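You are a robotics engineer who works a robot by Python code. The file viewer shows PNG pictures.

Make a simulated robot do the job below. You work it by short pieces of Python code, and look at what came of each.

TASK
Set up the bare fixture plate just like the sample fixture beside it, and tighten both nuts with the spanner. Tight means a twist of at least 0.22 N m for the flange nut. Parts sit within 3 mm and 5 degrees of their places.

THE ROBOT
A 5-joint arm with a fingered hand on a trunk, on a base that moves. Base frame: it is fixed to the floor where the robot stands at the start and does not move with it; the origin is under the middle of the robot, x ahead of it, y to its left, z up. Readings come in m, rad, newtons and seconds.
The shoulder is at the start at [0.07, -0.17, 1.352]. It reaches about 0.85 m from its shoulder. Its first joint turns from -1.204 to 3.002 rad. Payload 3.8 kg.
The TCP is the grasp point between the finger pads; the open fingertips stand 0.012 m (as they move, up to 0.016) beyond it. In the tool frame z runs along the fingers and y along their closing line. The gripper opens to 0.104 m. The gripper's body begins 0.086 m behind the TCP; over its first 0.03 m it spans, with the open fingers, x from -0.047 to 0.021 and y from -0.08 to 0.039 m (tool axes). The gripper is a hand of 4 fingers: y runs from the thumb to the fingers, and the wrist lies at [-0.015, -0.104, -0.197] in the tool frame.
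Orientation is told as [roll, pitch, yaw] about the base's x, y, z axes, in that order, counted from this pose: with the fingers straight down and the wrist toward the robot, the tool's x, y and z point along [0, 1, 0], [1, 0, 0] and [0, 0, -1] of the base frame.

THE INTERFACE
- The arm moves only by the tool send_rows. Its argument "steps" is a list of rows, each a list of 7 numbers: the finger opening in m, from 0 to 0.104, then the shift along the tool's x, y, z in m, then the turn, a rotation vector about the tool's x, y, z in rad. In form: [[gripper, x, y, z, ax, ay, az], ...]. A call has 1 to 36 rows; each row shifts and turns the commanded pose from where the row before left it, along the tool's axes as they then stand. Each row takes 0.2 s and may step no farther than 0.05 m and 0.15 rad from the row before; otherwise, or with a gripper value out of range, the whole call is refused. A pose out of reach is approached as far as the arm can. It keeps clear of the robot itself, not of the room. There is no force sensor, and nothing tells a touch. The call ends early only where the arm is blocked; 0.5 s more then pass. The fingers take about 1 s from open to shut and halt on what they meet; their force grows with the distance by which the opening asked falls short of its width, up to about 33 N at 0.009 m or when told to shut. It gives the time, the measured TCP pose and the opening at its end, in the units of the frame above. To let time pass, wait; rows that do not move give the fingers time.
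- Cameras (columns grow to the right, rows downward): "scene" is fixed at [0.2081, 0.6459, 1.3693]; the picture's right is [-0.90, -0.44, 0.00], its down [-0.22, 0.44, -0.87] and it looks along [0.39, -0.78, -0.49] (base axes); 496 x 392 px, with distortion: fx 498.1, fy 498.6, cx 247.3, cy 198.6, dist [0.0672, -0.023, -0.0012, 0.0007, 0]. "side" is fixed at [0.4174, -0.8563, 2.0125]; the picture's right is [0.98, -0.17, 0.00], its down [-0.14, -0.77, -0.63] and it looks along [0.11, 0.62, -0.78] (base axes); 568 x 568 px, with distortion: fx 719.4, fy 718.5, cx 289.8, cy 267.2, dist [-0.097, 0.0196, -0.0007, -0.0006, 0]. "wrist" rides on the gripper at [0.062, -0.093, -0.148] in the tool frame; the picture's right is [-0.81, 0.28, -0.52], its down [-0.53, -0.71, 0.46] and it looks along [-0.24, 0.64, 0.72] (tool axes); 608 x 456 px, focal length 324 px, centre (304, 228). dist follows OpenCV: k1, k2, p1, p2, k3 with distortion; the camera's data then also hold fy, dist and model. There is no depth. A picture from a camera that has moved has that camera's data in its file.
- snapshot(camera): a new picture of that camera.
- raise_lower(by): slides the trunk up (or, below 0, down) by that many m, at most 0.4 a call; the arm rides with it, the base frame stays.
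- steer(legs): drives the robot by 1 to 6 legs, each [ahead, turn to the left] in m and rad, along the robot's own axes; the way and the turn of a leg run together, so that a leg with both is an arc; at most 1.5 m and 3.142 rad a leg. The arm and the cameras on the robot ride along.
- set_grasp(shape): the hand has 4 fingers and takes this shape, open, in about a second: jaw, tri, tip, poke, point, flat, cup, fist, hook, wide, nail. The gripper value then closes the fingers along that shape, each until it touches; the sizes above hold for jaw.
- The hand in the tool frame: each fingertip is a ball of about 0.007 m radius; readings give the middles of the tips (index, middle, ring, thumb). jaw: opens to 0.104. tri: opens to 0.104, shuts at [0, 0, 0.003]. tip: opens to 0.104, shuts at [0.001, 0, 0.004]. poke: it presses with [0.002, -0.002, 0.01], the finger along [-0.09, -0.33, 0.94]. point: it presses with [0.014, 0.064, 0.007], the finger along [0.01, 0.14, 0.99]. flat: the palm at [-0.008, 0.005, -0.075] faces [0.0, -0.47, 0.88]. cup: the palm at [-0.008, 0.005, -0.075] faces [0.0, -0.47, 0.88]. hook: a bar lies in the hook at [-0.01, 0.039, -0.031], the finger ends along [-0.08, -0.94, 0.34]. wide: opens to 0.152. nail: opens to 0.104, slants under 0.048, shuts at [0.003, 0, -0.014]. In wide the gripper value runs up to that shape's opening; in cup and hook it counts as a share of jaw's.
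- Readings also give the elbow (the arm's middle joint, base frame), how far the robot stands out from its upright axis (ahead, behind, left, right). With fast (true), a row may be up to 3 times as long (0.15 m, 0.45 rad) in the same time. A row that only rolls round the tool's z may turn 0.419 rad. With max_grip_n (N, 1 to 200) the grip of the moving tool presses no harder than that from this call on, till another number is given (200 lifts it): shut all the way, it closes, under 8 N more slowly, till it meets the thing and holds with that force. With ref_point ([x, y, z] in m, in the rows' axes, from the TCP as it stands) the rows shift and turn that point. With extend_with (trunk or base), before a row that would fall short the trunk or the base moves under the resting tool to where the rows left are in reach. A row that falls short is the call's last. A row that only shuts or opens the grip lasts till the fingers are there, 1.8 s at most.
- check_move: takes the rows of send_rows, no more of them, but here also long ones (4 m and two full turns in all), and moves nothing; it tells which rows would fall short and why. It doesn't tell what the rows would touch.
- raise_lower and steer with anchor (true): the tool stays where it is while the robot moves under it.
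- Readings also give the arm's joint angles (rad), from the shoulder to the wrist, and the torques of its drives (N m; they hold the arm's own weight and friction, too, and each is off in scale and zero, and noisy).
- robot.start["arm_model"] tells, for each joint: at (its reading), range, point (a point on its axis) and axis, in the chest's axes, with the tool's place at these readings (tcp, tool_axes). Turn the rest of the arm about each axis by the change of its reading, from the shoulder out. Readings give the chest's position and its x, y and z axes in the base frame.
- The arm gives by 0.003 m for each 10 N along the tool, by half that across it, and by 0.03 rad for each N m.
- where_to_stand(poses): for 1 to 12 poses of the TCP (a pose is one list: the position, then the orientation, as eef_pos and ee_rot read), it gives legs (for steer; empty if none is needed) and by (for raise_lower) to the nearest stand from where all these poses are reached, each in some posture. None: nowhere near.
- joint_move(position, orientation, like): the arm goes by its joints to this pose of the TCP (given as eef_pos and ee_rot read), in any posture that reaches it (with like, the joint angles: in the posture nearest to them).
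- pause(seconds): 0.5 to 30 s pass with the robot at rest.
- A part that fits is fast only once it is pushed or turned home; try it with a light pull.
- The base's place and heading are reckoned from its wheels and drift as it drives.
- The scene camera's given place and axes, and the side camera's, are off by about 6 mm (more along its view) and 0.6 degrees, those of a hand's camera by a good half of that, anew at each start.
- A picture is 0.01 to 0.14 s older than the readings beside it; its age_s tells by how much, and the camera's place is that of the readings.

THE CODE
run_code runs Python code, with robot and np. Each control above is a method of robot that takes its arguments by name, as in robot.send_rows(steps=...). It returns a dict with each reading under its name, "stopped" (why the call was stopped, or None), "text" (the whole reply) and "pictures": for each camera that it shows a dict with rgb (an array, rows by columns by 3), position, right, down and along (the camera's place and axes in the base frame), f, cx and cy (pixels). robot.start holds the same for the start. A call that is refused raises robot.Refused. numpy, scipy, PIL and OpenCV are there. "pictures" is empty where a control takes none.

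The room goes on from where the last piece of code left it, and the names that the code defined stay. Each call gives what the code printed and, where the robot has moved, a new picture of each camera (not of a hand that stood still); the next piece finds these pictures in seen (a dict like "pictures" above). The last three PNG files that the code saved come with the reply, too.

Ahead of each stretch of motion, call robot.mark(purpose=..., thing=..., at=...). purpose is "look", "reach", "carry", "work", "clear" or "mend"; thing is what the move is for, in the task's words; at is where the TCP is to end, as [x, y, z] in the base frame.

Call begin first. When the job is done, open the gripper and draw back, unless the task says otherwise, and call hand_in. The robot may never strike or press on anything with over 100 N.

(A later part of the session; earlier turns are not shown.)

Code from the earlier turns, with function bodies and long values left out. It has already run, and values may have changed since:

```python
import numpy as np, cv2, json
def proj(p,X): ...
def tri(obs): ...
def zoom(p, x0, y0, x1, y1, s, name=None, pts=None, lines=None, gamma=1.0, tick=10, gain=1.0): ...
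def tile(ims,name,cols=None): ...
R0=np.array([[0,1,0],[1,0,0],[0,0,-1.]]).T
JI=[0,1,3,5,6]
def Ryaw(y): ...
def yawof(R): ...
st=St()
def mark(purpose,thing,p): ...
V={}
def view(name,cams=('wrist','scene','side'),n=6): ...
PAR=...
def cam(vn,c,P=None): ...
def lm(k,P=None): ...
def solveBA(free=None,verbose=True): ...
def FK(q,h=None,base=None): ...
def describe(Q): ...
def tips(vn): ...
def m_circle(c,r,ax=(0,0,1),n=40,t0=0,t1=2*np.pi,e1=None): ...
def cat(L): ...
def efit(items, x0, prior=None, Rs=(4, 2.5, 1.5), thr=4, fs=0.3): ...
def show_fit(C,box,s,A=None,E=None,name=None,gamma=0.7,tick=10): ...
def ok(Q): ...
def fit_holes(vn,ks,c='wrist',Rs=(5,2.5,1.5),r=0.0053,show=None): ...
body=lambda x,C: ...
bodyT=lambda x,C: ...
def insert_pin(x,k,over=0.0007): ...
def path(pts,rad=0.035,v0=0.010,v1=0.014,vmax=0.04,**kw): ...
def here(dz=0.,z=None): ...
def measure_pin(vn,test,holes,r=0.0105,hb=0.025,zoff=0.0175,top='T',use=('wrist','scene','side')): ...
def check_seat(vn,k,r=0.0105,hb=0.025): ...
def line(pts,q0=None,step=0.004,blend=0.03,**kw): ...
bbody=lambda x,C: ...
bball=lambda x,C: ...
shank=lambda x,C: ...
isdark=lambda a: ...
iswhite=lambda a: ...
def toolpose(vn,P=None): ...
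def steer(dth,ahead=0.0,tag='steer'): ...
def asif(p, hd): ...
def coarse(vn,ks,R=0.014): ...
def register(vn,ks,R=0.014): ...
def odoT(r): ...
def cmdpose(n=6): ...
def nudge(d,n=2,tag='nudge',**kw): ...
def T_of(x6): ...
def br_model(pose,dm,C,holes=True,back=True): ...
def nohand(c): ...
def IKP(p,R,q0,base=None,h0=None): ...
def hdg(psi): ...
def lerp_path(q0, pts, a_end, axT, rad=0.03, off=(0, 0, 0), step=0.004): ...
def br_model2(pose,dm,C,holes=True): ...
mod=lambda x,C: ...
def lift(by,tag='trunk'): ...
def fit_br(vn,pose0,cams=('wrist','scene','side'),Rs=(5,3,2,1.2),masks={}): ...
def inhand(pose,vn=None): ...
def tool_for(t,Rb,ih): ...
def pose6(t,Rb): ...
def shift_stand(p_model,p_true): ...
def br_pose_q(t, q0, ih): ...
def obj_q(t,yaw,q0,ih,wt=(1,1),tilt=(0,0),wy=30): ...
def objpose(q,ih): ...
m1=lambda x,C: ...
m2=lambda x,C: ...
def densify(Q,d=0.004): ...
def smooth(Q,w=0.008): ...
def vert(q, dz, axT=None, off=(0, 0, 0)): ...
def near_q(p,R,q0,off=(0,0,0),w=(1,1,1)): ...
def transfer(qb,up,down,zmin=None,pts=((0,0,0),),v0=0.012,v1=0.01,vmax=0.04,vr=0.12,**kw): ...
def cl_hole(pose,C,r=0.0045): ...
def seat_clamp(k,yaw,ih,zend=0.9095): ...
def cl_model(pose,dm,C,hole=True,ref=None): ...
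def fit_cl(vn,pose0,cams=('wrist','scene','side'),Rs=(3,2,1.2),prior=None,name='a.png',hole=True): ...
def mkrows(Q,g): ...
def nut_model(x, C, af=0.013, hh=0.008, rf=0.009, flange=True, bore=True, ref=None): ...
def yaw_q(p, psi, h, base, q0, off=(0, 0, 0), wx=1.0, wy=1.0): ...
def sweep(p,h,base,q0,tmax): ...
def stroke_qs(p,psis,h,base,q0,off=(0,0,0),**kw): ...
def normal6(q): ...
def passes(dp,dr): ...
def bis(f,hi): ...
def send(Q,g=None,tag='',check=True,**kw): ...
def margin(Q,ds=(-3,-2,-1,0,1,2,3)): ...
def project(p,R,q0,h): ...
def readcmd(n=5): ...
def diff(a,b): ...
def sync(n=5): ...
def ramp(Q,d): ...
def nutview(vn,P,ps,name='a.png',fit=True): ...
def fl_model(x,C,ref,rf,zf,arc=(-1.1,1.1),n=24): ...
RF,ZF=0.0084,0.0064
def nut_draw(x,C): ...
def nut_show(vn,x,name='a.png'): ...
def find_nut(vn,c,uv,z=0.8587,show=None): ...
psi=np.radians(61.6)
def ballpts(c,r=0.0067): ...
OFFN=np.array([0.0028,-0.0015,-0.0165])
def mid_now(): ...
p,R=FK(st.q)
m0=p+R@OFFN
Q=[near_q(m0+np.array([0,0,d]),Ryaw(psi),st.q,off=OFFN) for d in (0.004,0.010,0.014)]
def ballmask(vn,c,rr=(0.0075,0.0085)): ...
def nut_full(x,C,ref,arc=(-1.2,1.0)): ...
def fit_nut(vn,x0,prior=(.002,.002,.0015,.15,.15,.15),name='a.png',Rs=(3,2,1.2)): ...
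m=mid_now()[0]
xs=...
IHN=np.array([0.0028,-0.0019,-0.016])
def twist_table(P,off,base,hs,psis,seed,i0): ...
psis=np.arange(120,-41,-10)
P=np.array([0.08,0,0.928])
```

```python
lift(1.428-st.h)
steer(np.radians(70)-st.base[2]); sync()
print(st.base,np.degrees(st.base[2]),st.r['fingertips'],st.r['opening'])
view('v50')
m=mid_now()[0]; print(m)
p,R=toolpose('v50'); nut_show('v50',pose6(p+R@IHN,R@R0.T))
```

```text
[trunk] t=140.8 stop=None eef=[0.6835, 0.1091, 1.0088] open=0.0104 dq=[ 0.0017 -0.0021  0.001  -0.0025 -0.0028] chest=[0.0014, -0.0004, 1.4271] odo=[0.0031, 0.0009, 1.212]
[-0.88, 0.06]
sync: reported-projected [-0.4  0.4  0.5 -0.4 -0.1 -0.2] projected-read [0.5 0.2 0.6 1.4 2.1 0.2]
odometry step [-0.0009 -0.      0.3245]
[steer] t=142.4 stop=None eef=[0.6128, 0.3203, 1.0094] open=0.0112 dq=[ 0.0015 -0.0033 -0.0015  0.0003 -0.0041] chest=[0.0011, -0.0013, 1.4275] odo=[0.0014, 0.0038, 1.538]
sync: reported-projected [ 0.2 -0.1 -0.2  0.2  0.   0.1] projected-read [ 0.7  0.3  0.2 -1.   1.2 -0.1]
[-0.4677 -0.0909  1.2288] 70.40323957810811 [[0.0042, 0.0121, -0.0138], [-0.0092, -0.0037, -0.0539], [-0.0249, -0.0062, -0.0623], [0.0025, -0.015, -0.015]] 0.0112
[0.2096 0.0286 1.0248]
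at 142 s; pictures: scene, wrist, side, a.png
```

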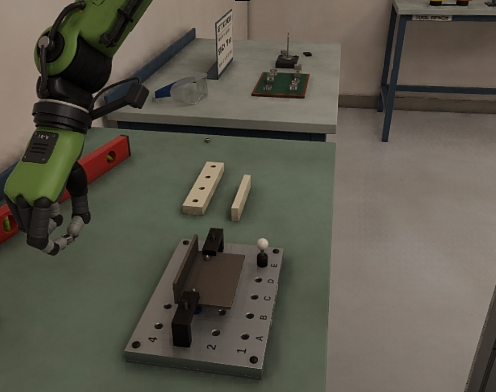

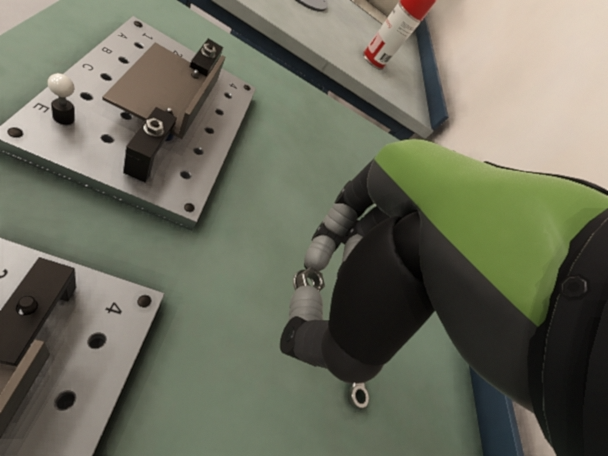

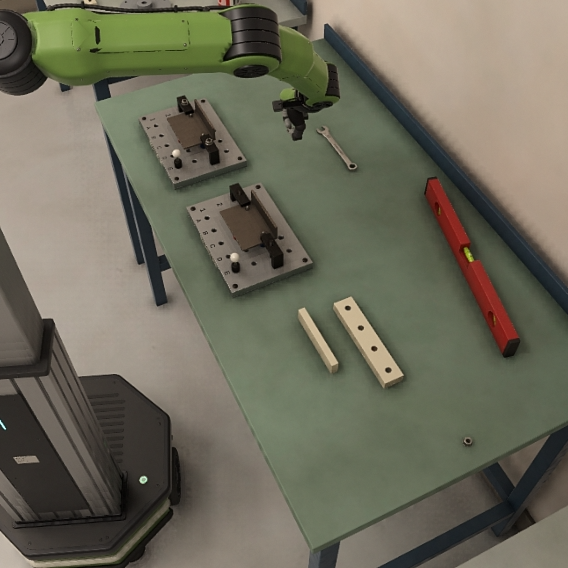

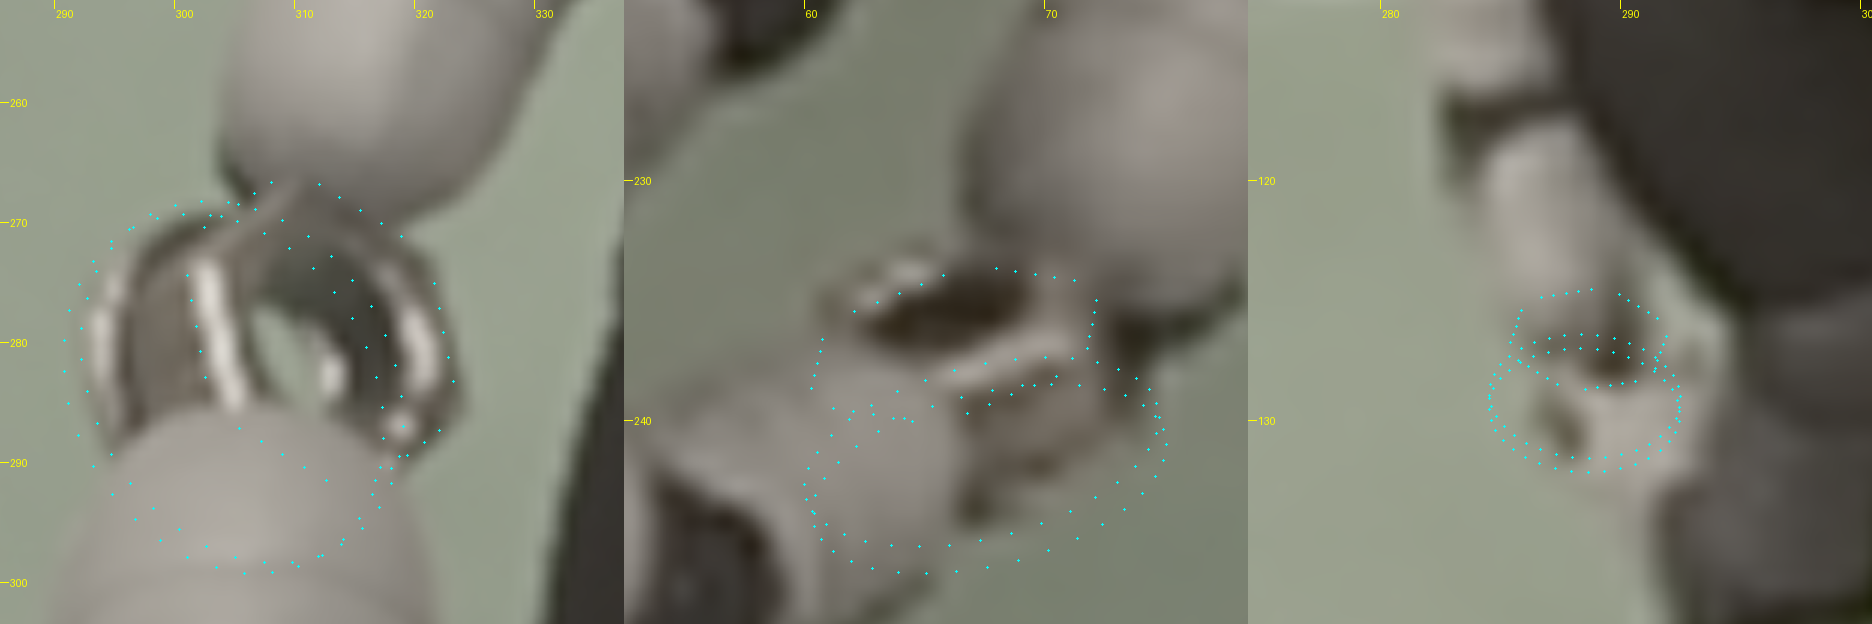

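```python
print([k for k in PAR if k[0]=='L'])
for k in ('kc1','kc2','kc3','kc4','ks3'): print(k,lm(k),proj(cam('v50','wrist'),lm(k)))
coarse('v50',['A4','B4'])
print(fit_holes('v50',['A4','B4']),fit_holes('v50',['kc2','kc4','ks3'],r=0.0055))
solveBA(free=['S%d'%st.stand,'Dv50'])
print(fit_holes('v50',['A4','B4'],Rs=(2,1.5)),fit_holes('v50',['kc2','kc4','ks3'],r=0.0055,Rs=(2,1.5)))
C=cam('v50','wrist')
tile([zoom(C,125,95,185,185,8,gamma=0.6),zoom(C,0,255,80,345,8,gamma=0.5,pts=proj(C,[[0.08,0,0.9222],[0.08,0,0.9104]]))],'a.png')
```

```text
['Lball', 'Lred', 'Lb1tip', 'Lb1', 'Lb2tip', 'Lb2', 'Lrk1', 'Lrk2', 'Lrk3', 'Lrk2b', 'Lc1h', 'Lc1a', 'Lc1b', 'Lc1c', 'Lc1d', 'Lc2h', 'Lc2a', 'Lc2b', 'Lc2c', 'Lc2d', 'Lwb1', 'Lwb2', 'LbrA', 'LbrE', 'LbrwA', 'LbrwE', 'LbrhA', 'LbrhE', 'Lnut1', 'Lnut2', 'LstA', 'LstE', 'Lkc1', 'Lkc2', 'Lkc3', 'Lkc4', 'Lks3']
kc1 [-0.0176  0.038   0.8711] [[-89.5128 229.1696]]
kc2 [0.1382 0.0379 0.8711] [[144.2815 305.5643]]
kc3 [ 0.1384 -0.1979  0.871 ] [[-133.8    879.387]]
kc4 [-0.0177 -0.1982  0.871 ] [[-992.4739 1024.7151]]
ks3 [0.1382 0.1418 0.8711] [[190.1926 211.0205]]
coarse (np.float32(96.61047), np.float64(-0.0010000000000000113), np.float64(0.0039999999999999845))
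{'A4': (array([-0.21, -0.37]), np.float64(5.73), np.float64(0.09), np.True_), 'B4': (array([-0.03, -0.47]), np.float64(5.65), np.float64(0.18), np.True_)} {'kc2': (array([-0.52, -0.45]), np.float64(5.25), np.float64(0.07), np.True_), 'ks3': (array([-0.72, -0.39]), np.float64(5.28), np.float64(0.11), np.True_)}
chi2 2.9 17 {('v50', 'wrist'): 0.41}
mount [-0.0005  0.0003  0.0001  0.0008  0.0002  0.0001] qoff [-0.0009  0.0001  0.0009 -0.0004 -0.0001] hoff [0.0001] zp [0.8698] stand [-0.4671 -0.0894  1.2197]
{'A4': (array([0.03, 0.07]), np.float64(5.73), np.float64(0.08), np.True_), 'B4': (array([ 0.1 , -0.04]), np.float64(5.63), np.float64(0.2), np.True_)} {'kc2': (array([-0.16, -0.07]), np.float64(5.25), np.float64(0.07), np.True_), 'ks3': (array([-0.01,  0.03]), np.float64(5.28), np.float64(0.11), np.True_)}
at 142 s; pictures: a.png
```

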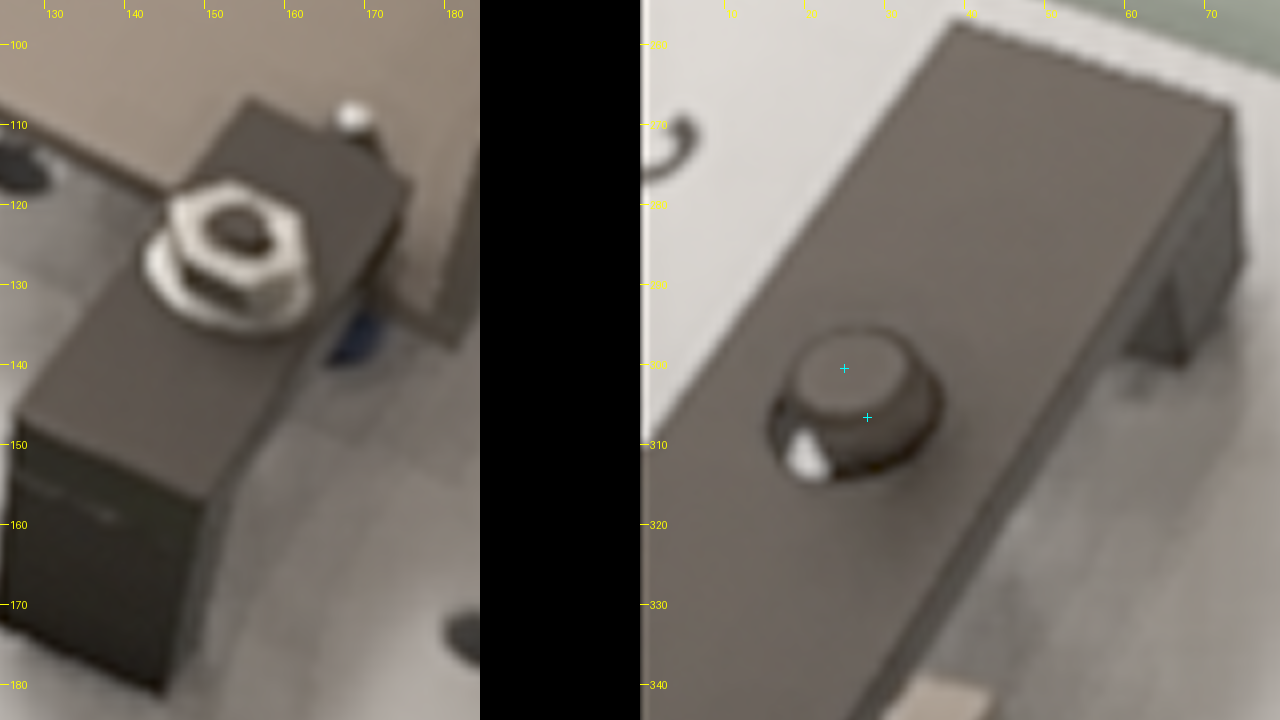

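```python
C=cam('v50','wrist'); cs=np.array([0.08,0.1798])
A=[]
for z in (0.9104,0.9184,0.9222): print(z,proj(C,np.r_[cs,z]))
best=None
for a in np.radians(np.arange(0,60,10)):
    y=efit([(C,lambda x,C:nut_model(np.r_[cs+x[:2],x[2],0,0,x[3]],C,bore=False),None)],[0,0,0.9195,a],[.0003,.0003,.003,.3],Rs=(2.5,1.5,1.2))
    if best is None or efit.res<best[0]: best=(efit.res,y)
print(best); y=best[1]; xx=np.r_[cs+y[:2],y[2],0,0,y[3]]
f=efit([(C,lambda x,C:m_circle(np.r_[xx[:2],x[1]],x[0],n=40),None)],[0.0084,0.912],[.0005,.002],Rs=(2,1.2)); print('flange',f)
s=efit([(C,lambda x,C:m_circle(np.r_[xx[:2],x[1]],x[0],n=30),None)],[0.0037,0.921],[.0005,.002],Rs=(2,1.2)); print('stud',s)
a=show_fit(C,(138,110,170,142),22,np.vstack([nut_model(xx,C,bore=False)[0],m_circle(np.r_[xx[:2],f[1]],f[0],n=40)[0],m_circle(np.r_[xx[:2],s[1]],s[0],n=30)[0]]),gamma=.6)
s2=efit([(C,lambda x,C:m_circle(np.r_[x[2],x[3],x[1]],x[0],n=30),None)],[0.0037,0.921,0.08,0],[.0005,.002,.0003,.0003],Rs=(2,1.2),thr=1.5); print('studA',s2,lm('stA'),lm('stE'))
b=show_fit(C,(10,288,42,320),22,m_circle(np.r_[s2[2],s2[3],s2[1]],s2[0],n=30)[0],gamma=.5)
tile([a,b],'a.png')
```

```text
0.9104 [[152.4725 129.9046]]
0.9184 [[153.6896 123.8861]]
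0.9222 [[154.2845 120.9443]]
(np.float64(0.21313568345687117), array([ 0.0006, -0.    ,  0.9192,  0.5972]))
flange [0.0089 0.9125]
stud [0.004  0.9191]
studA [0.0033 0.9221 0.0801 0.0002] [ 0.08   -0.0002  0.9211] [ 0.0803 -0.1601  0.9211]
at 142 s; pictures: a.png
```

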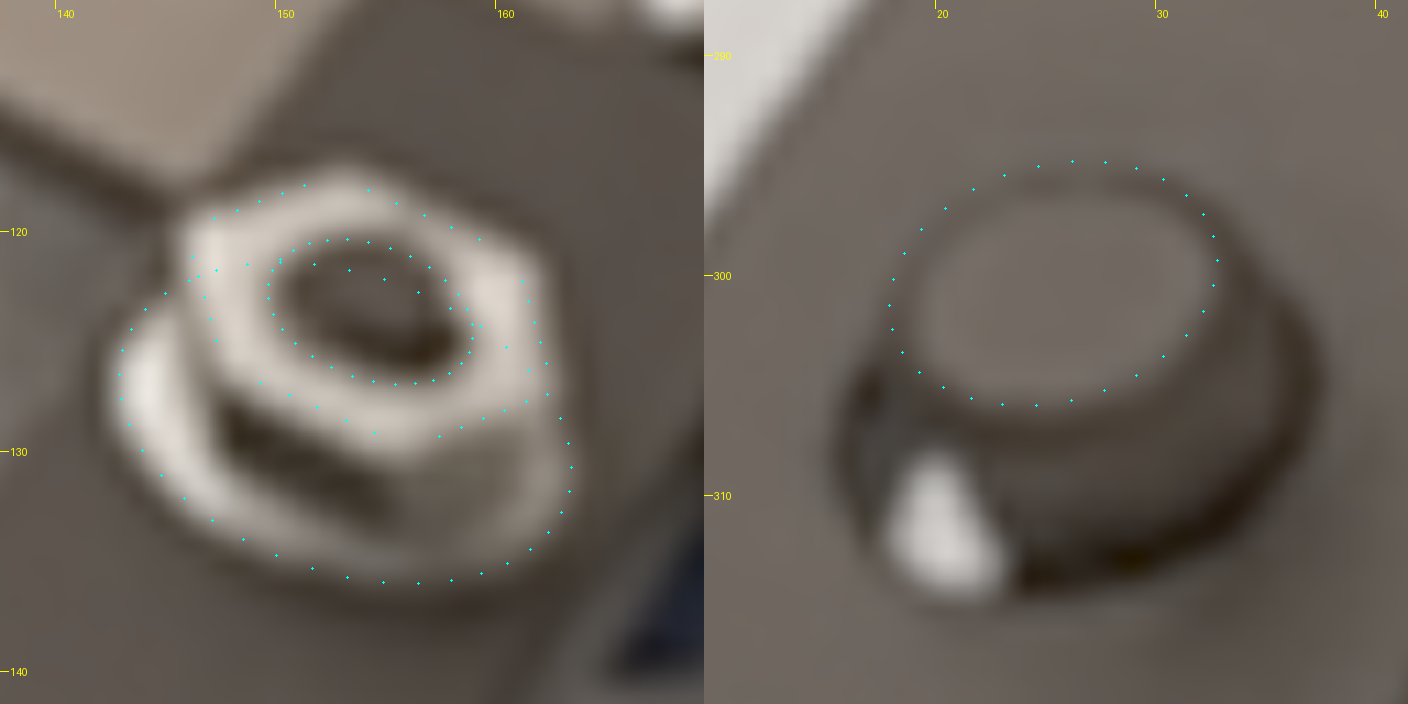

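```python
STA=np.array([0.080,-0.0001,0.9211])
psis=np.arange(110,-41,-10); print('psi       ',psis)
for z in (0.937,0.928,0.922):
    o=twist_table(np.r_[STA[:2],z],IHN,st.base,[st.h],psis,[-0.95,1.28,1.62,0.03,1.19],6)
    print(z,o[st.h][1].round(1))
Qs=o[st.h][0]
for q,ps in zip(Qs,psis): print(ps,q.round(2),np.linalg.norm(normal6(q)[:3]).round(1))
print(st.q)
```

```text
psi        [110 100  90  80  70  60  50  40  30  20  10   0 -10 -20 -30 -40]
0.937 [16.5 10.3  4.6  0.3  3.5  4.6  3.8  2.2  0.3  1.4  2.7  3.5  4.   4.4  4.8  5.5]
0.928 [20.7 14.2  8.3  3.4  0.1  1.7  1.9  1.1  0.1  1.3  2.2  2.8  3.2  3.6  4.1  4.8]
0.922 [23.2 16.5 10.4  5.4  1.7  0.3  0.9  0.5  0.3  1.1  1.9  2.4  2.7  3.1  3.5  4.3]
110 [-0.86  1.14  1.51  0.3   0.38] 6.6
100 [-0.86  1.15  1.51  0.25  0.6 ] 6.3
90 [-0.87  1.16  1.53  0.18  0.81] 6.2
80 [-0.88  1.18  1.57  0.08  1.01] 6.0
70 [-0.89  1.19  1.62 -0.06  1.18] 5.7
60 [-0.9   1.19  1.68 -0.22  1.33] 5.0
50 [-0.88  1.17  1.74 -0.39  1.44] 3.9
40 [-0.85  1.12  1.78 -0.55  1.53] 2.8
30 [-0.81  1.07  1.82 -0.71  1.61] 1.9
20 [-0.75  1.    1.85 -0.87  1.66] 1.5
10 [-0.69  0.93  1.86 -1.03  1.71] 1.6
0 [-0.61  0.87  1.87 -1.19  1.76] 1.8
-10 [-0.54  0.81  1.86 -1.34  1.82] 2.0
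-20 [-0.46  0.76  1.83 -1.48  1.88] 2.1
-30 [-0.39  0.71  1.8  -1.61  1.96] 2.2
-40 [-0.31  0.67  1.75 -1.73  2.04] 2.2
[-0.9349  1.5906  1.1849  0.5333  1.4581]
at 142 s; pictures: none, as the robot has not moved
```

```python
qh,t,e,ev=yaw_q(np.r_[STA[:2],0.9375],np.radians(79),st.h+PAR['hoff'][0],st.base,Qs[3],IHN); qh=qh-PAR['qoff']; print(qh,np.degrees(t),e)
Q=transfer(qh,0,0.03,v0=0.012,v1=0.006,vmax=0.03)
for q in Q:
    p,R=FK(q); print(q.round(2),(p+R@IHN).round(3),'thumb',(p+R@[0.003,-0.025,-0.007]).round(3),'yaw %.0f tilt %.1f'%(np.degrees(yawof(R)),np.degrees(np.arccos(min(1,-R[2,2])))))
margin(Q)
```

```text
[-0.9684  1.3265  1.6035  0.0716  1.2026] 0.8662460123495305 1.7500917328192861e-06
[-0.94  1.59  1.2   0.53  1.46] [0.207 0.023 1.024] thumb [0.202 0.001 1.015] yaw 81 tilt 2.7
[-0.95  1.58  1.22  0.53  1.45] [0.194 0.022 1.016] thumb [ 0.19  -0.001  1.008] yaw 82 tilt 4.0
[-0.97  1.57  1.26  0.52  1.44] [0.176 0.019 1.007] thumb [ 0.172 -0.004  0.999] yaw 83 tilt 5.6
[-0.99  1.55  1.31  0.5   1.43] [0.153 0.015 0.996] thumb [ 0.15  -0.008  0.988] yaw 84 tilt 7.6
[-1.01  1.53  1.36  0.48  1.42] [0.13  0.01  0.985] thumb [ 0.126 -0.013  0.977] yaw 84 tilt 9.5
[-1.02  1.52  1.41  0.46  1.4 ] [0.11  0.006 0.977] thumb [ 0.107 -0.017  0.97 ] yaw 85 tilt 11.0
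[-1.04  1.5   1.44  0.44  1.39] [0.095 0.003 0.972] thumb [ 0.091 -0.021  0.964] yaw 85 tilt 12.0
[-1.04  1.49  1.49  0.38  1.38] [0.084 0.    0.964] thumb [ 0.08  -0.023  0.956] yaw 85 tilt 11.3
[-1.04  1.46  1.54  0.26  1.34] [0.082 0.    0.955] thumb [ 0.078 -0.023  0.947] yaw 83 tilt 8.1
[-1.01  1.41  1.58  0.14  1.29] [0.081 0.    0.946] thumb [ 0.077 -0.023  0.938] yaw 81 tilt 4.4
[-0.98  1.35  1.6   0.09  1.23] [ 0.08 -0.    0.94] thumb [ 0.076 -0.023  0.931] yaw 79 tilt 1.8
[-0.97  1.33  1.6   0.07  1.2 ] [ 0.08  -0.     0.937] thumb [ 0.075 -0.023  0.929] yaw 79 tilt 0.9
margin  -3:NO -2:ok -1:ok 0:ok 1:ok 2:ok 3:ok
at 142 s; pictures: scene, wrist, side
```

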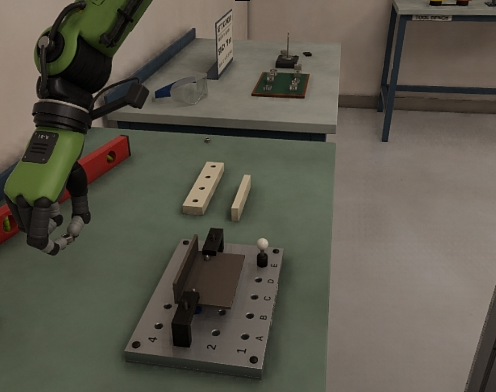

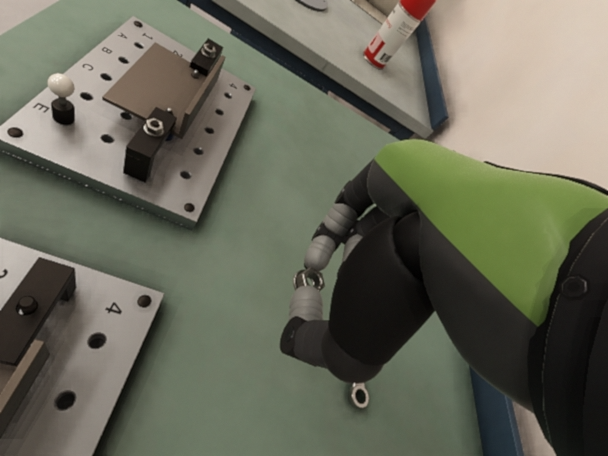

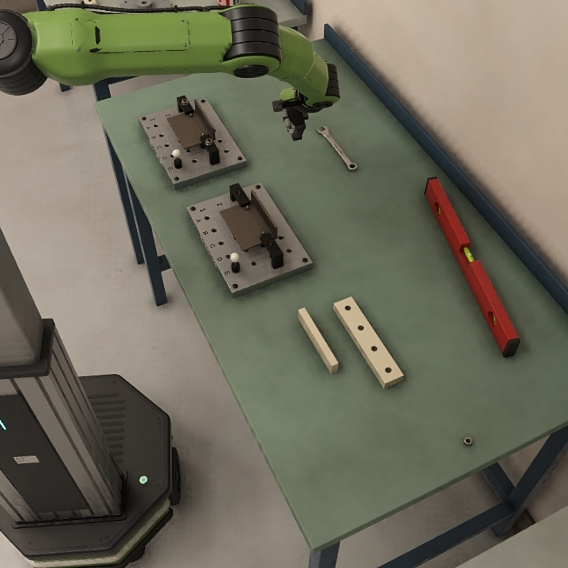

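```python
mark('carry','flange nut',np.r_[STA[:2],0.912])
send(Q,tag='hover A3')
view('v51',n=12)
print(st.r['fingertips'])
print(fit_holes('v51',['A2','A1','B2','A4','B4','B1']),fit_holes('v51',['kc1','kc2','ks3'],r=0.0055))
p,R=toolpose('v51'); x0=pose6(p+R@IHN,R@R0.T)
def stud_pts(S): return np.vstack([m_circle(S,0.0033,n=16)[0],m_circle(S-[0,0,0.0107],0.004,n=16)[0]])
def nut_show(vn,x,name='a.png',S=None,extra=None):
    ims=[]
    for c,hw,s in (('wrist',32,10),('scene',16,20),('side',13,24)):
        if c not in V[vn]: continue
        C=cam(vn,c); u,w_=proj(C,x[:3]-[0,0,0.006])[0].astype(int); box=(u-hw,w_-hw,u+hw,w_+hw)
        ims.append(show_fit(C,box,s,nut_draw(x,C),None if S is None else proj(C,stud_pts(S)),gamma=0.55))
    tile(ims,name)
print(x0); nut_show('v51',x0,S=STA)
```

```text
[hover A3] t=145.4 stop=None eef=[0.4971, 0.2565, 0.9206] open=0.0112 dq=[ 0.0014 -0.0075 -0.0065  0.0084 -0.0126] chest=[0.0, -0.0007, 1.4278] odo=[0.0014, 0.0039, 1.538]
   reached-planned mm [ 0.3 -1.9 -0.9]
[[0.0042, 0.0121, -0.0138], [-0.0092, -0.0037, -0.0539], [-0.0249, -0.0062, -0.0623], [0.0025, -0.015, -0.015]]
{'A2': (array([-0.06, -0.96]), np.float64(5.4), np.float64(0.25), np.True_), 'A1': (array([-0.07, -0.8 ]), np.float64(5.57), np.float64(0.16), np.True_), 'B2': (array([0., 0.]), np.float64(5.3), np.float64(0.0), np.False_), 'A4': (array([ 1.97, -5.02]), np.float64(10.05), np.float64(0.59), np.False_), 'B4': (array([-0.88, -3.44]), np.float64(5.31), np.float64(0.1), np.False_), 'B1': (array([-0.16, -1.04]), np.float64(5.62), np.float64(0.2), np.True_)} {'kc1': (array([-0.27, -0.66]), np.float64(5.41), np.float64(0.14), np.True_), 'kc2': (array([ 0.31, -1.46]), np.float64(5.72), np.float64(0.09), np.False_), 'ks3': (array([-0.79, -1.2 ]), np.float64(4.81), np.float64(0.2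), np.False_)}
[ 0.0802 -0.0021  0.9366 -0.0074  0.009   1.3838]
at 145 s; pictures: scene, wrist, side, a.png
```

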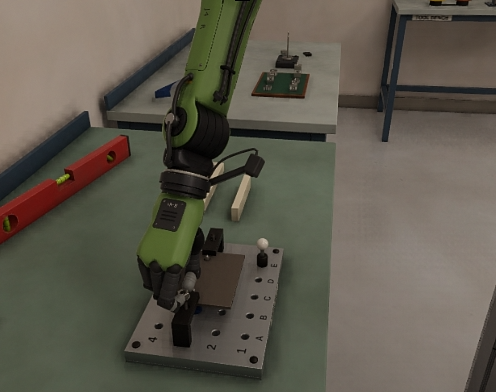

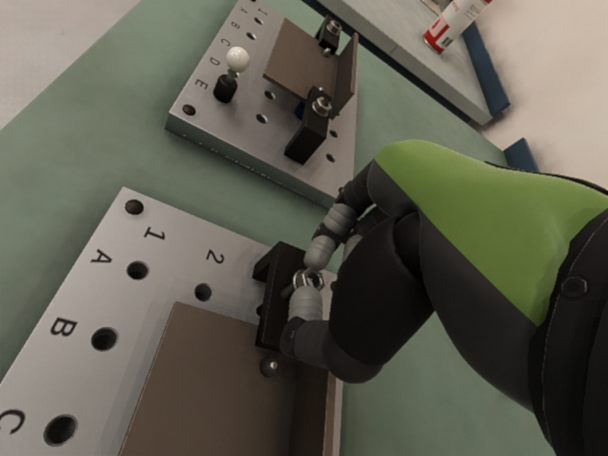

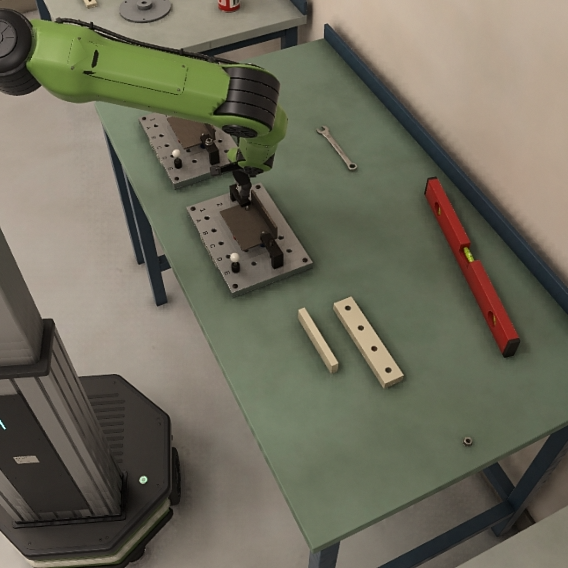

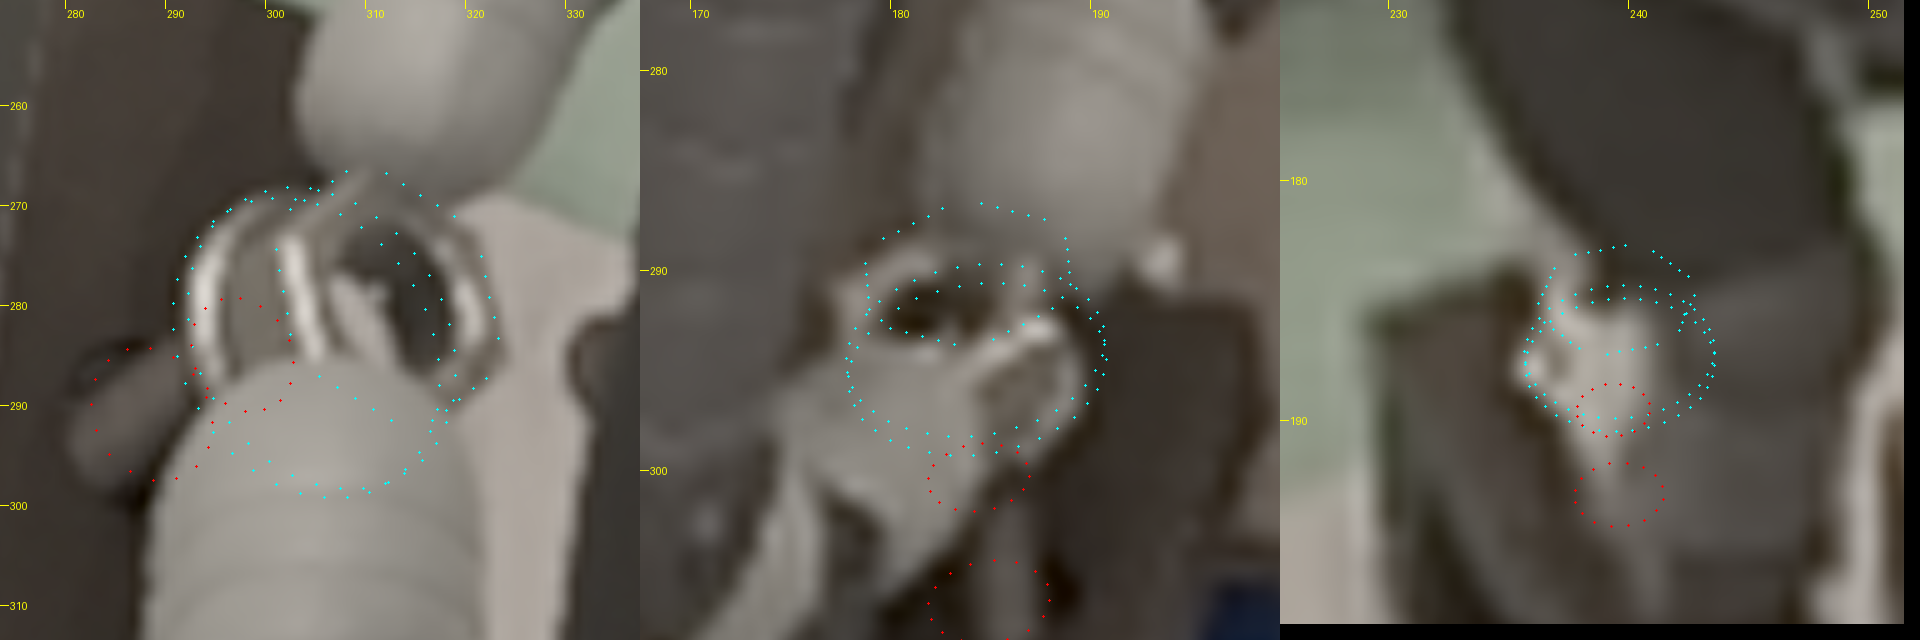

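```python
solveBA(free=['S%d'%st.stand,'Dv50','Dv51'])
print(fit_holes('v51',['A2','A1','B1','C1'],Rs=(2,1.5)),fit_holes('v51',['kc1'],r=0.0055,Rs=(2,1.5)))
solveBA(free=['S%d'%st.stand,'Dv50','Dv51'],verbose=False); print(PAR['Dv51'],st.base)
p,R=toolpose('v51'); x0=pose6(p+R@IHN,R@R0.T)
x=fit_nut('v51',x0,prior=(.002,.002,.0005,.05,.05,.1),Rs=(2,1.5,1.2))
W=cam('v51','wrist'); S=cam('v51','scene')
print('bore',tri([(W,(312.5,279.3)),(S,(183.1,292.1))]))
nut_show('v51',x,S=STA)
tile([zoom(W,275,255,335,305,14,gamma=0.6),zoom(S,168,280,200,316,20,gamma=0.5)],'b.png')
```

```text
chi2 7.8 31 {('v50', 'wrist'): 0.43, ('v51', 'wrist'): 0.51}
mount [-0.0005  0.0003  0.0001  0.0008  0.0002  0.0001] qoff [-0.0009  0.0001  0.0009 -0.0004 -0.0001] hoff [0.0001] zp [0.8698] stand [-0.4671 -0.0887  1.2194]
{'A2': (array([ 0.01, -0.09]), np.float64(5.39), np.float64(0.25), np.True_), 'A1': (array([0.07, 0.07]), np.float64(5.55), np.float64(0.16), np.True_), 'B1': (array([-0.02, -0.08]), np.float64(5.6), np.float64(0.2), np.True_), 'C1': (array([-0.15, -0.18]), np.float64(5.63), np.float64(0.33), np.False_)} {'kc1': (array([-0.07,  0.12]), np.float64(5.4), np.float64(0.14), np.True_)}
[ 0.      0.0005 -0.0004 -0.0001 -0.0009  0.0001] [-0.4671 -0.0887  1.2194]
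nut [ 0.0797 -0.0021  0.938   0.0271  0.0198  1.4193] [ 1.6  1.1 81.3] res 0.13 in tool [ 0.0032 -0.0031 -0.0178] axis in tool [-0.018  -0.0319 -0.9993]
bore (array([ 0.0811, -0.0004,  0.9347]), [array([-0.23, -0.05]), array([-0.08, -0.05])])
at 145 s; pictures: a.png, b.png
```

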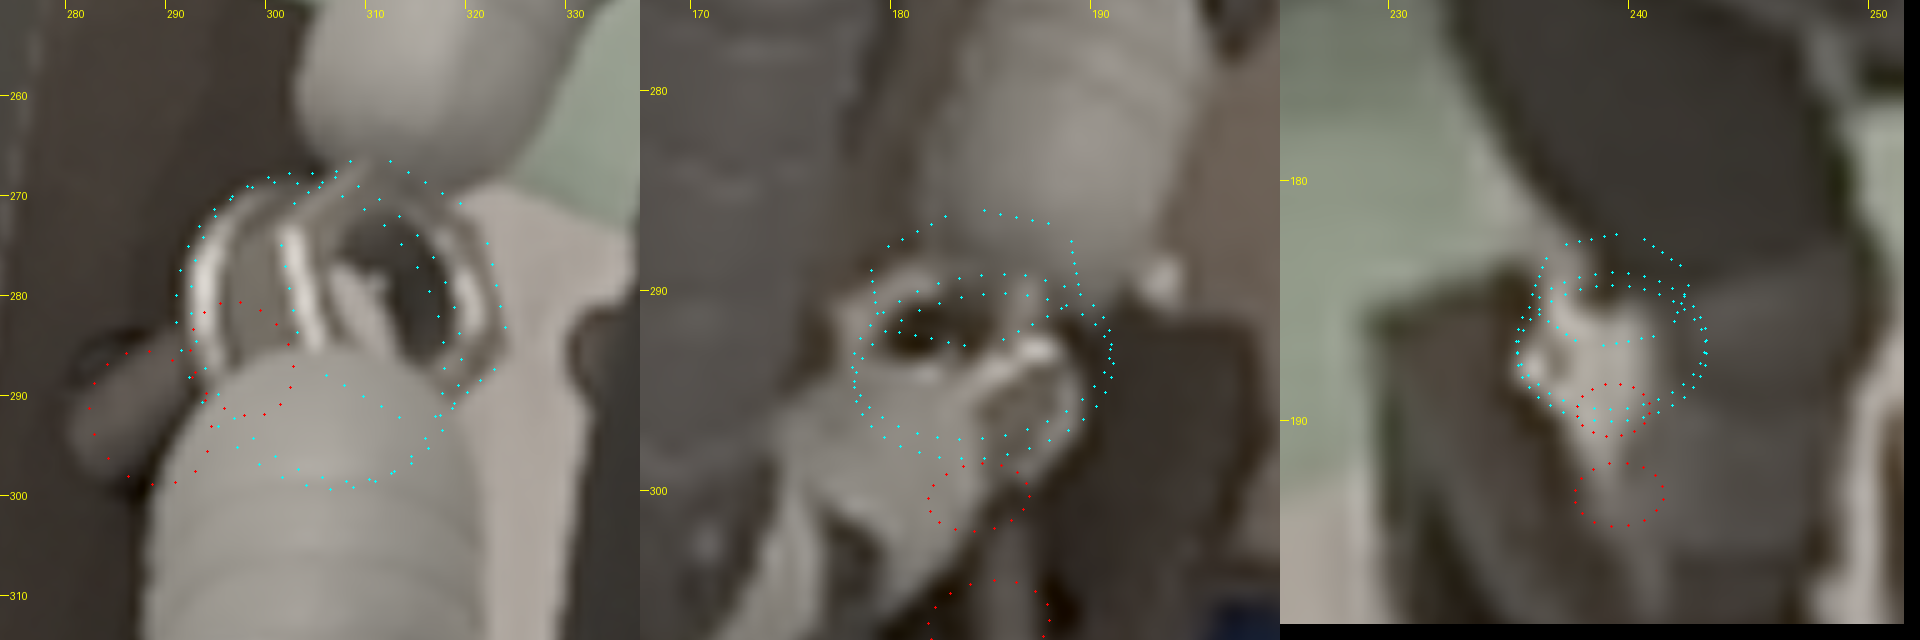

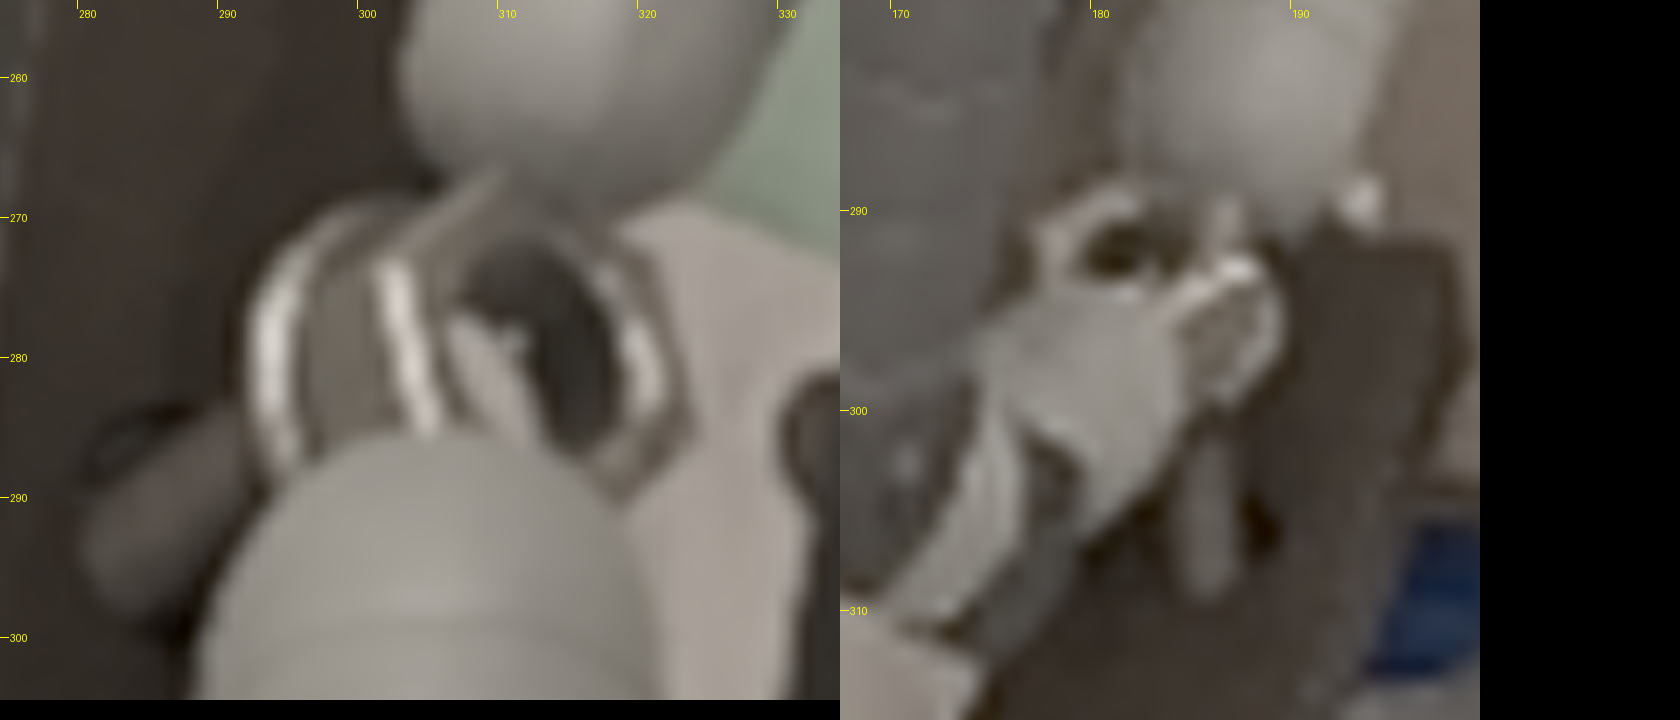

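```python
IHN=np.array([0.0020,-0.0012,-0.015])
def yq(P,ps,q0,off,**kw):
    q,t,e,ev=yaw_q(np.array(P,float),np.radians(ps),st.h+PAR['hoff'][0],st.base,np.array(q0)+PAR['qoff'],off,**kw); assert e<3e-4,e; return q-PAR['qoff']
def qnow(): return np.array(st.r['joint angles'])[JI].astype(float)
def pt_now(off): p,R=FK(qnow()); return p+R@off
p,R=FK(st.q); m0=p+R@IHN; print('cmd',m0,'joints',pt_now(IHN),'seen',toolpose('v51')[0]+toolpose('v51')[1]@IHN)
tgt=np.r_[STA[:2]+[0,0.0002],0.9308]
Q=[];q=st.q
for s in (0.4,0.8,1.0):
    q=yq(m0+(tgt-m0)*s,79-6*s,q,IHN); Q.append(q)
describe(Q); send(Q,tag='near stud')
view('v52',n=12)
def refine(vn,hs=('A2','A1','B1'),ks=('kc1',)):
    o=fit_holes(vn,list(hs),Rs=(3,2,1.5)); o.update(fit_holes(vn,list(ks),r=0.0055,Rs=(3,2,1.5))); print({k:(tuple(x[0]),bool(x[3])) for k,x in o.items()})
    if 'D'+vn in PAR: solveBA(free=['D'+vn],verbose=False); print('D',PAR['D'+vn])
refine('v52')
p,R=toolpose('v52'); x0=pose6(p+R@IHN,R@R0.T); print('nut',x0,st.r['fingertips'])
nut_show('v52',x0,S=STA)
```

```text
cmd [0.081  0.001  0.9368] joints [ 0.0812 -0.001   0.9356] seen [ 0.0812 -0.0005  0.9352]
[-0.96  1.31  1.61  0.03  1.22] [0.083 0.001 0.919] yaw 77 tilt 0.8
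[-0.95  1.29  1.63 -0.    1.23] [0.082 0.001 0.917] yaw 74 tilt 0.8
[-0.95  1.28  1.63 -0.02  1.24] [0.082 0.001 0.916] yaw 73 tilt 0.7
[near stud] t=146.3 stop=None eef=[0.496, 0.2545, 0.9151] open=0.0112 dq=[-0.0013  0.0015 -0.0093  0.0145  0.0021] chest=[0.0, -0.0006, 1.4278] odo=[0.0014, 0.0039, 1.538]
   reached-planned mm [ 1.2 -1.2 -0.1]
{'A2': ((np.float64(0.65), np.float64(0.37)), True), 'A1': ((np.float64(0.51), np.float64(0.5)), True), 'B1': ((np.float64(0.41), np.float64(0.24)), True), 'kc1': ((np.float64(0.38), np.float64(0.8)), True)}
nut [ 0.0813 -0.0011  0.9307 -0.0079  0.0128  1.2765] [[0.0042, 0.0121, -0.0138], [-0.0092, -0.0037, -0.0539], [-0.0246, -0.006, -0.0604], [0.0025, -0.015, -0.015]]
at 146 s; pictures: scene, wrist, side, a.png
```

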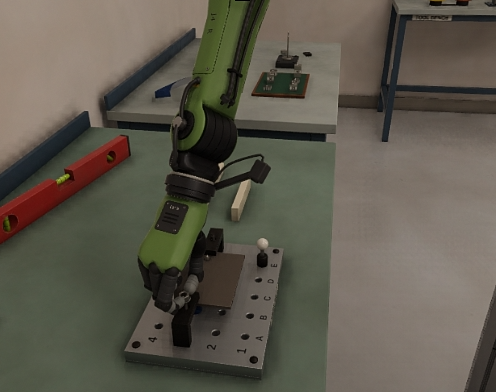

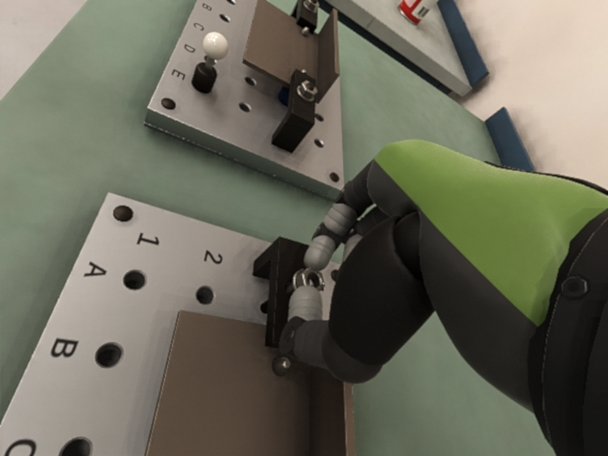

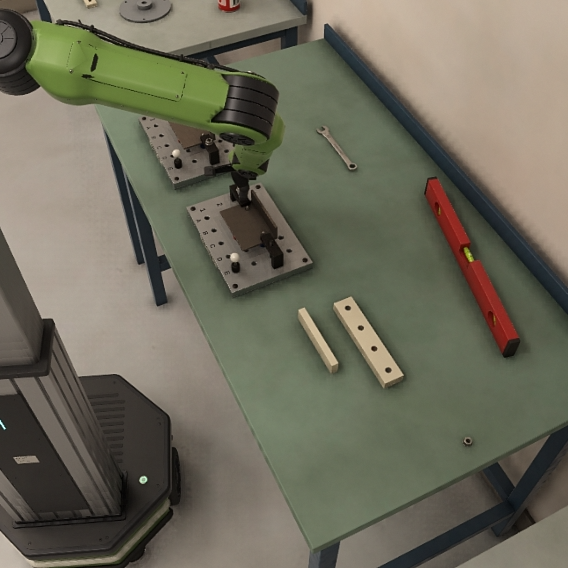

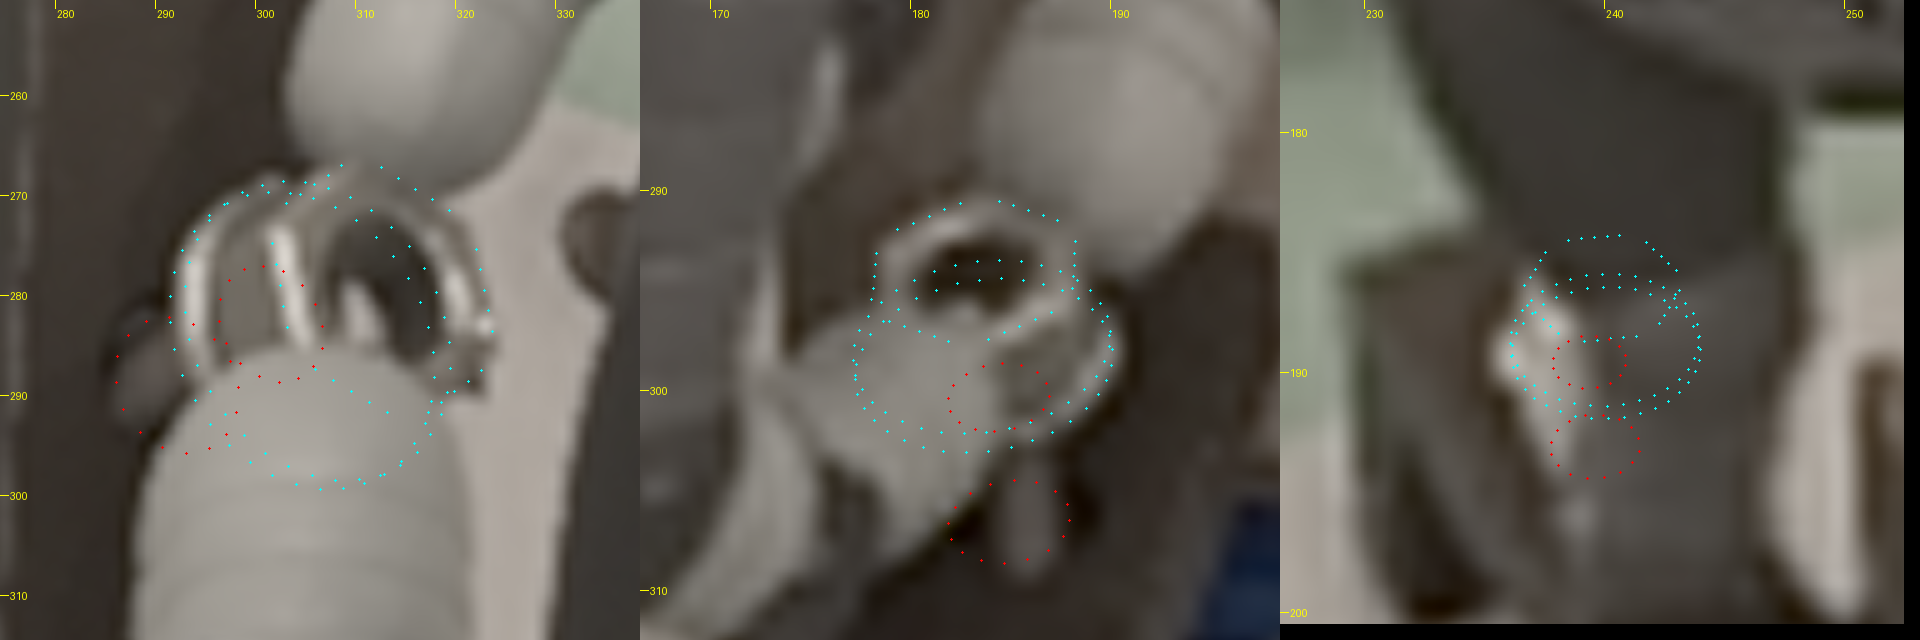

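```python
def refine(vn,hs=('A2','A1','B1'),ks=('kc1',)):
    o=fit_holes(vn,list(hs),Rs=(3,2,1.5)); o.update(fit_holes(vn,list(ks),r=0.0055,Rs=(3,2,1.5))); print({k:(tuple(map(float,x[0])),bool(x[3])) for k,x in o.items()})
    PAR.setdefault('D'+vn,np.zeros(6)); solveBA(free=['D'+vn],verbose=False); print('D',PAR['D'+vn])
refine('v52'); p,R=toolpose('v52'); seen_=p+R@IHN; print(seen_)
p,R=FK(st.q); m0=p+R@IHN
d=np.r_[STA[:2]-seen_[:2],-0.0015]; print(d)
Q=[];q=st.q
for s in (0.7,1.0):
    q=yq(m0+d*s,73-2*s,q,IHN); Q.append(q)
send(Q,tag='on stud')
view('v53',n=12); refine('v53')
p,R=toolpose('v53'); x0=pose6(p+R@IHN,R@R0.T); print('nut',x0,st.r['fingertips'],st.r['joint torques'])
nut_show('v53',x0,S=STA)
```

```text
{'A2': ((0.65, 0.37), True), 'A1': ((0.51, 0.5), True), 'B1': ((0.41, 0.24), True), 'kc1': ((0.38, 0.8), True)}
D [-0.0005 -0.0001 -0.0007 -0.0006 -0.0008  0.0008]
[ 0.0808 -0.0012  0.93  ]
[-0.0008  0.0011 -0.0015]
[on stud] t=147.3 stop=None eef=[0.495, 0.2562, 0.9136] open=0.0113 dq=[-0.001  -0.0012 -0.0056  0.0059 -0.0038] chest=[0.0001, -0.0007, 1.4278] odo=[0.0014, 0.0039, 1.538]
   reached-planned mm [ 0.9 -1.7 -0.7]
{'A2': ((0.23, -0.95), True), 'A1': ((0.26, -0.92), True), 'B1': ((0.1, -0.93), True), 'kc1': ((0.18, -0.66), True)}
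D [-0.0002  0.001  -0.0002  0.0002 -0.0004  0.0005]
nut [ 0.0799  0.0005  0.9284 -0.0085  0.005   1.2419] [[0.0042, 0.0121, -0.0138], [-0.0092, -0.0037, -0.0539], [-0.0246, -0.006, -0.0604], [0.0031, -0.0146, -0.0152]] [0.5, 7.84, 0.08, 1.37, 0.08, 0.32, 0.05]
at 147 s; pictures: scene, wrist, side, a.png
```

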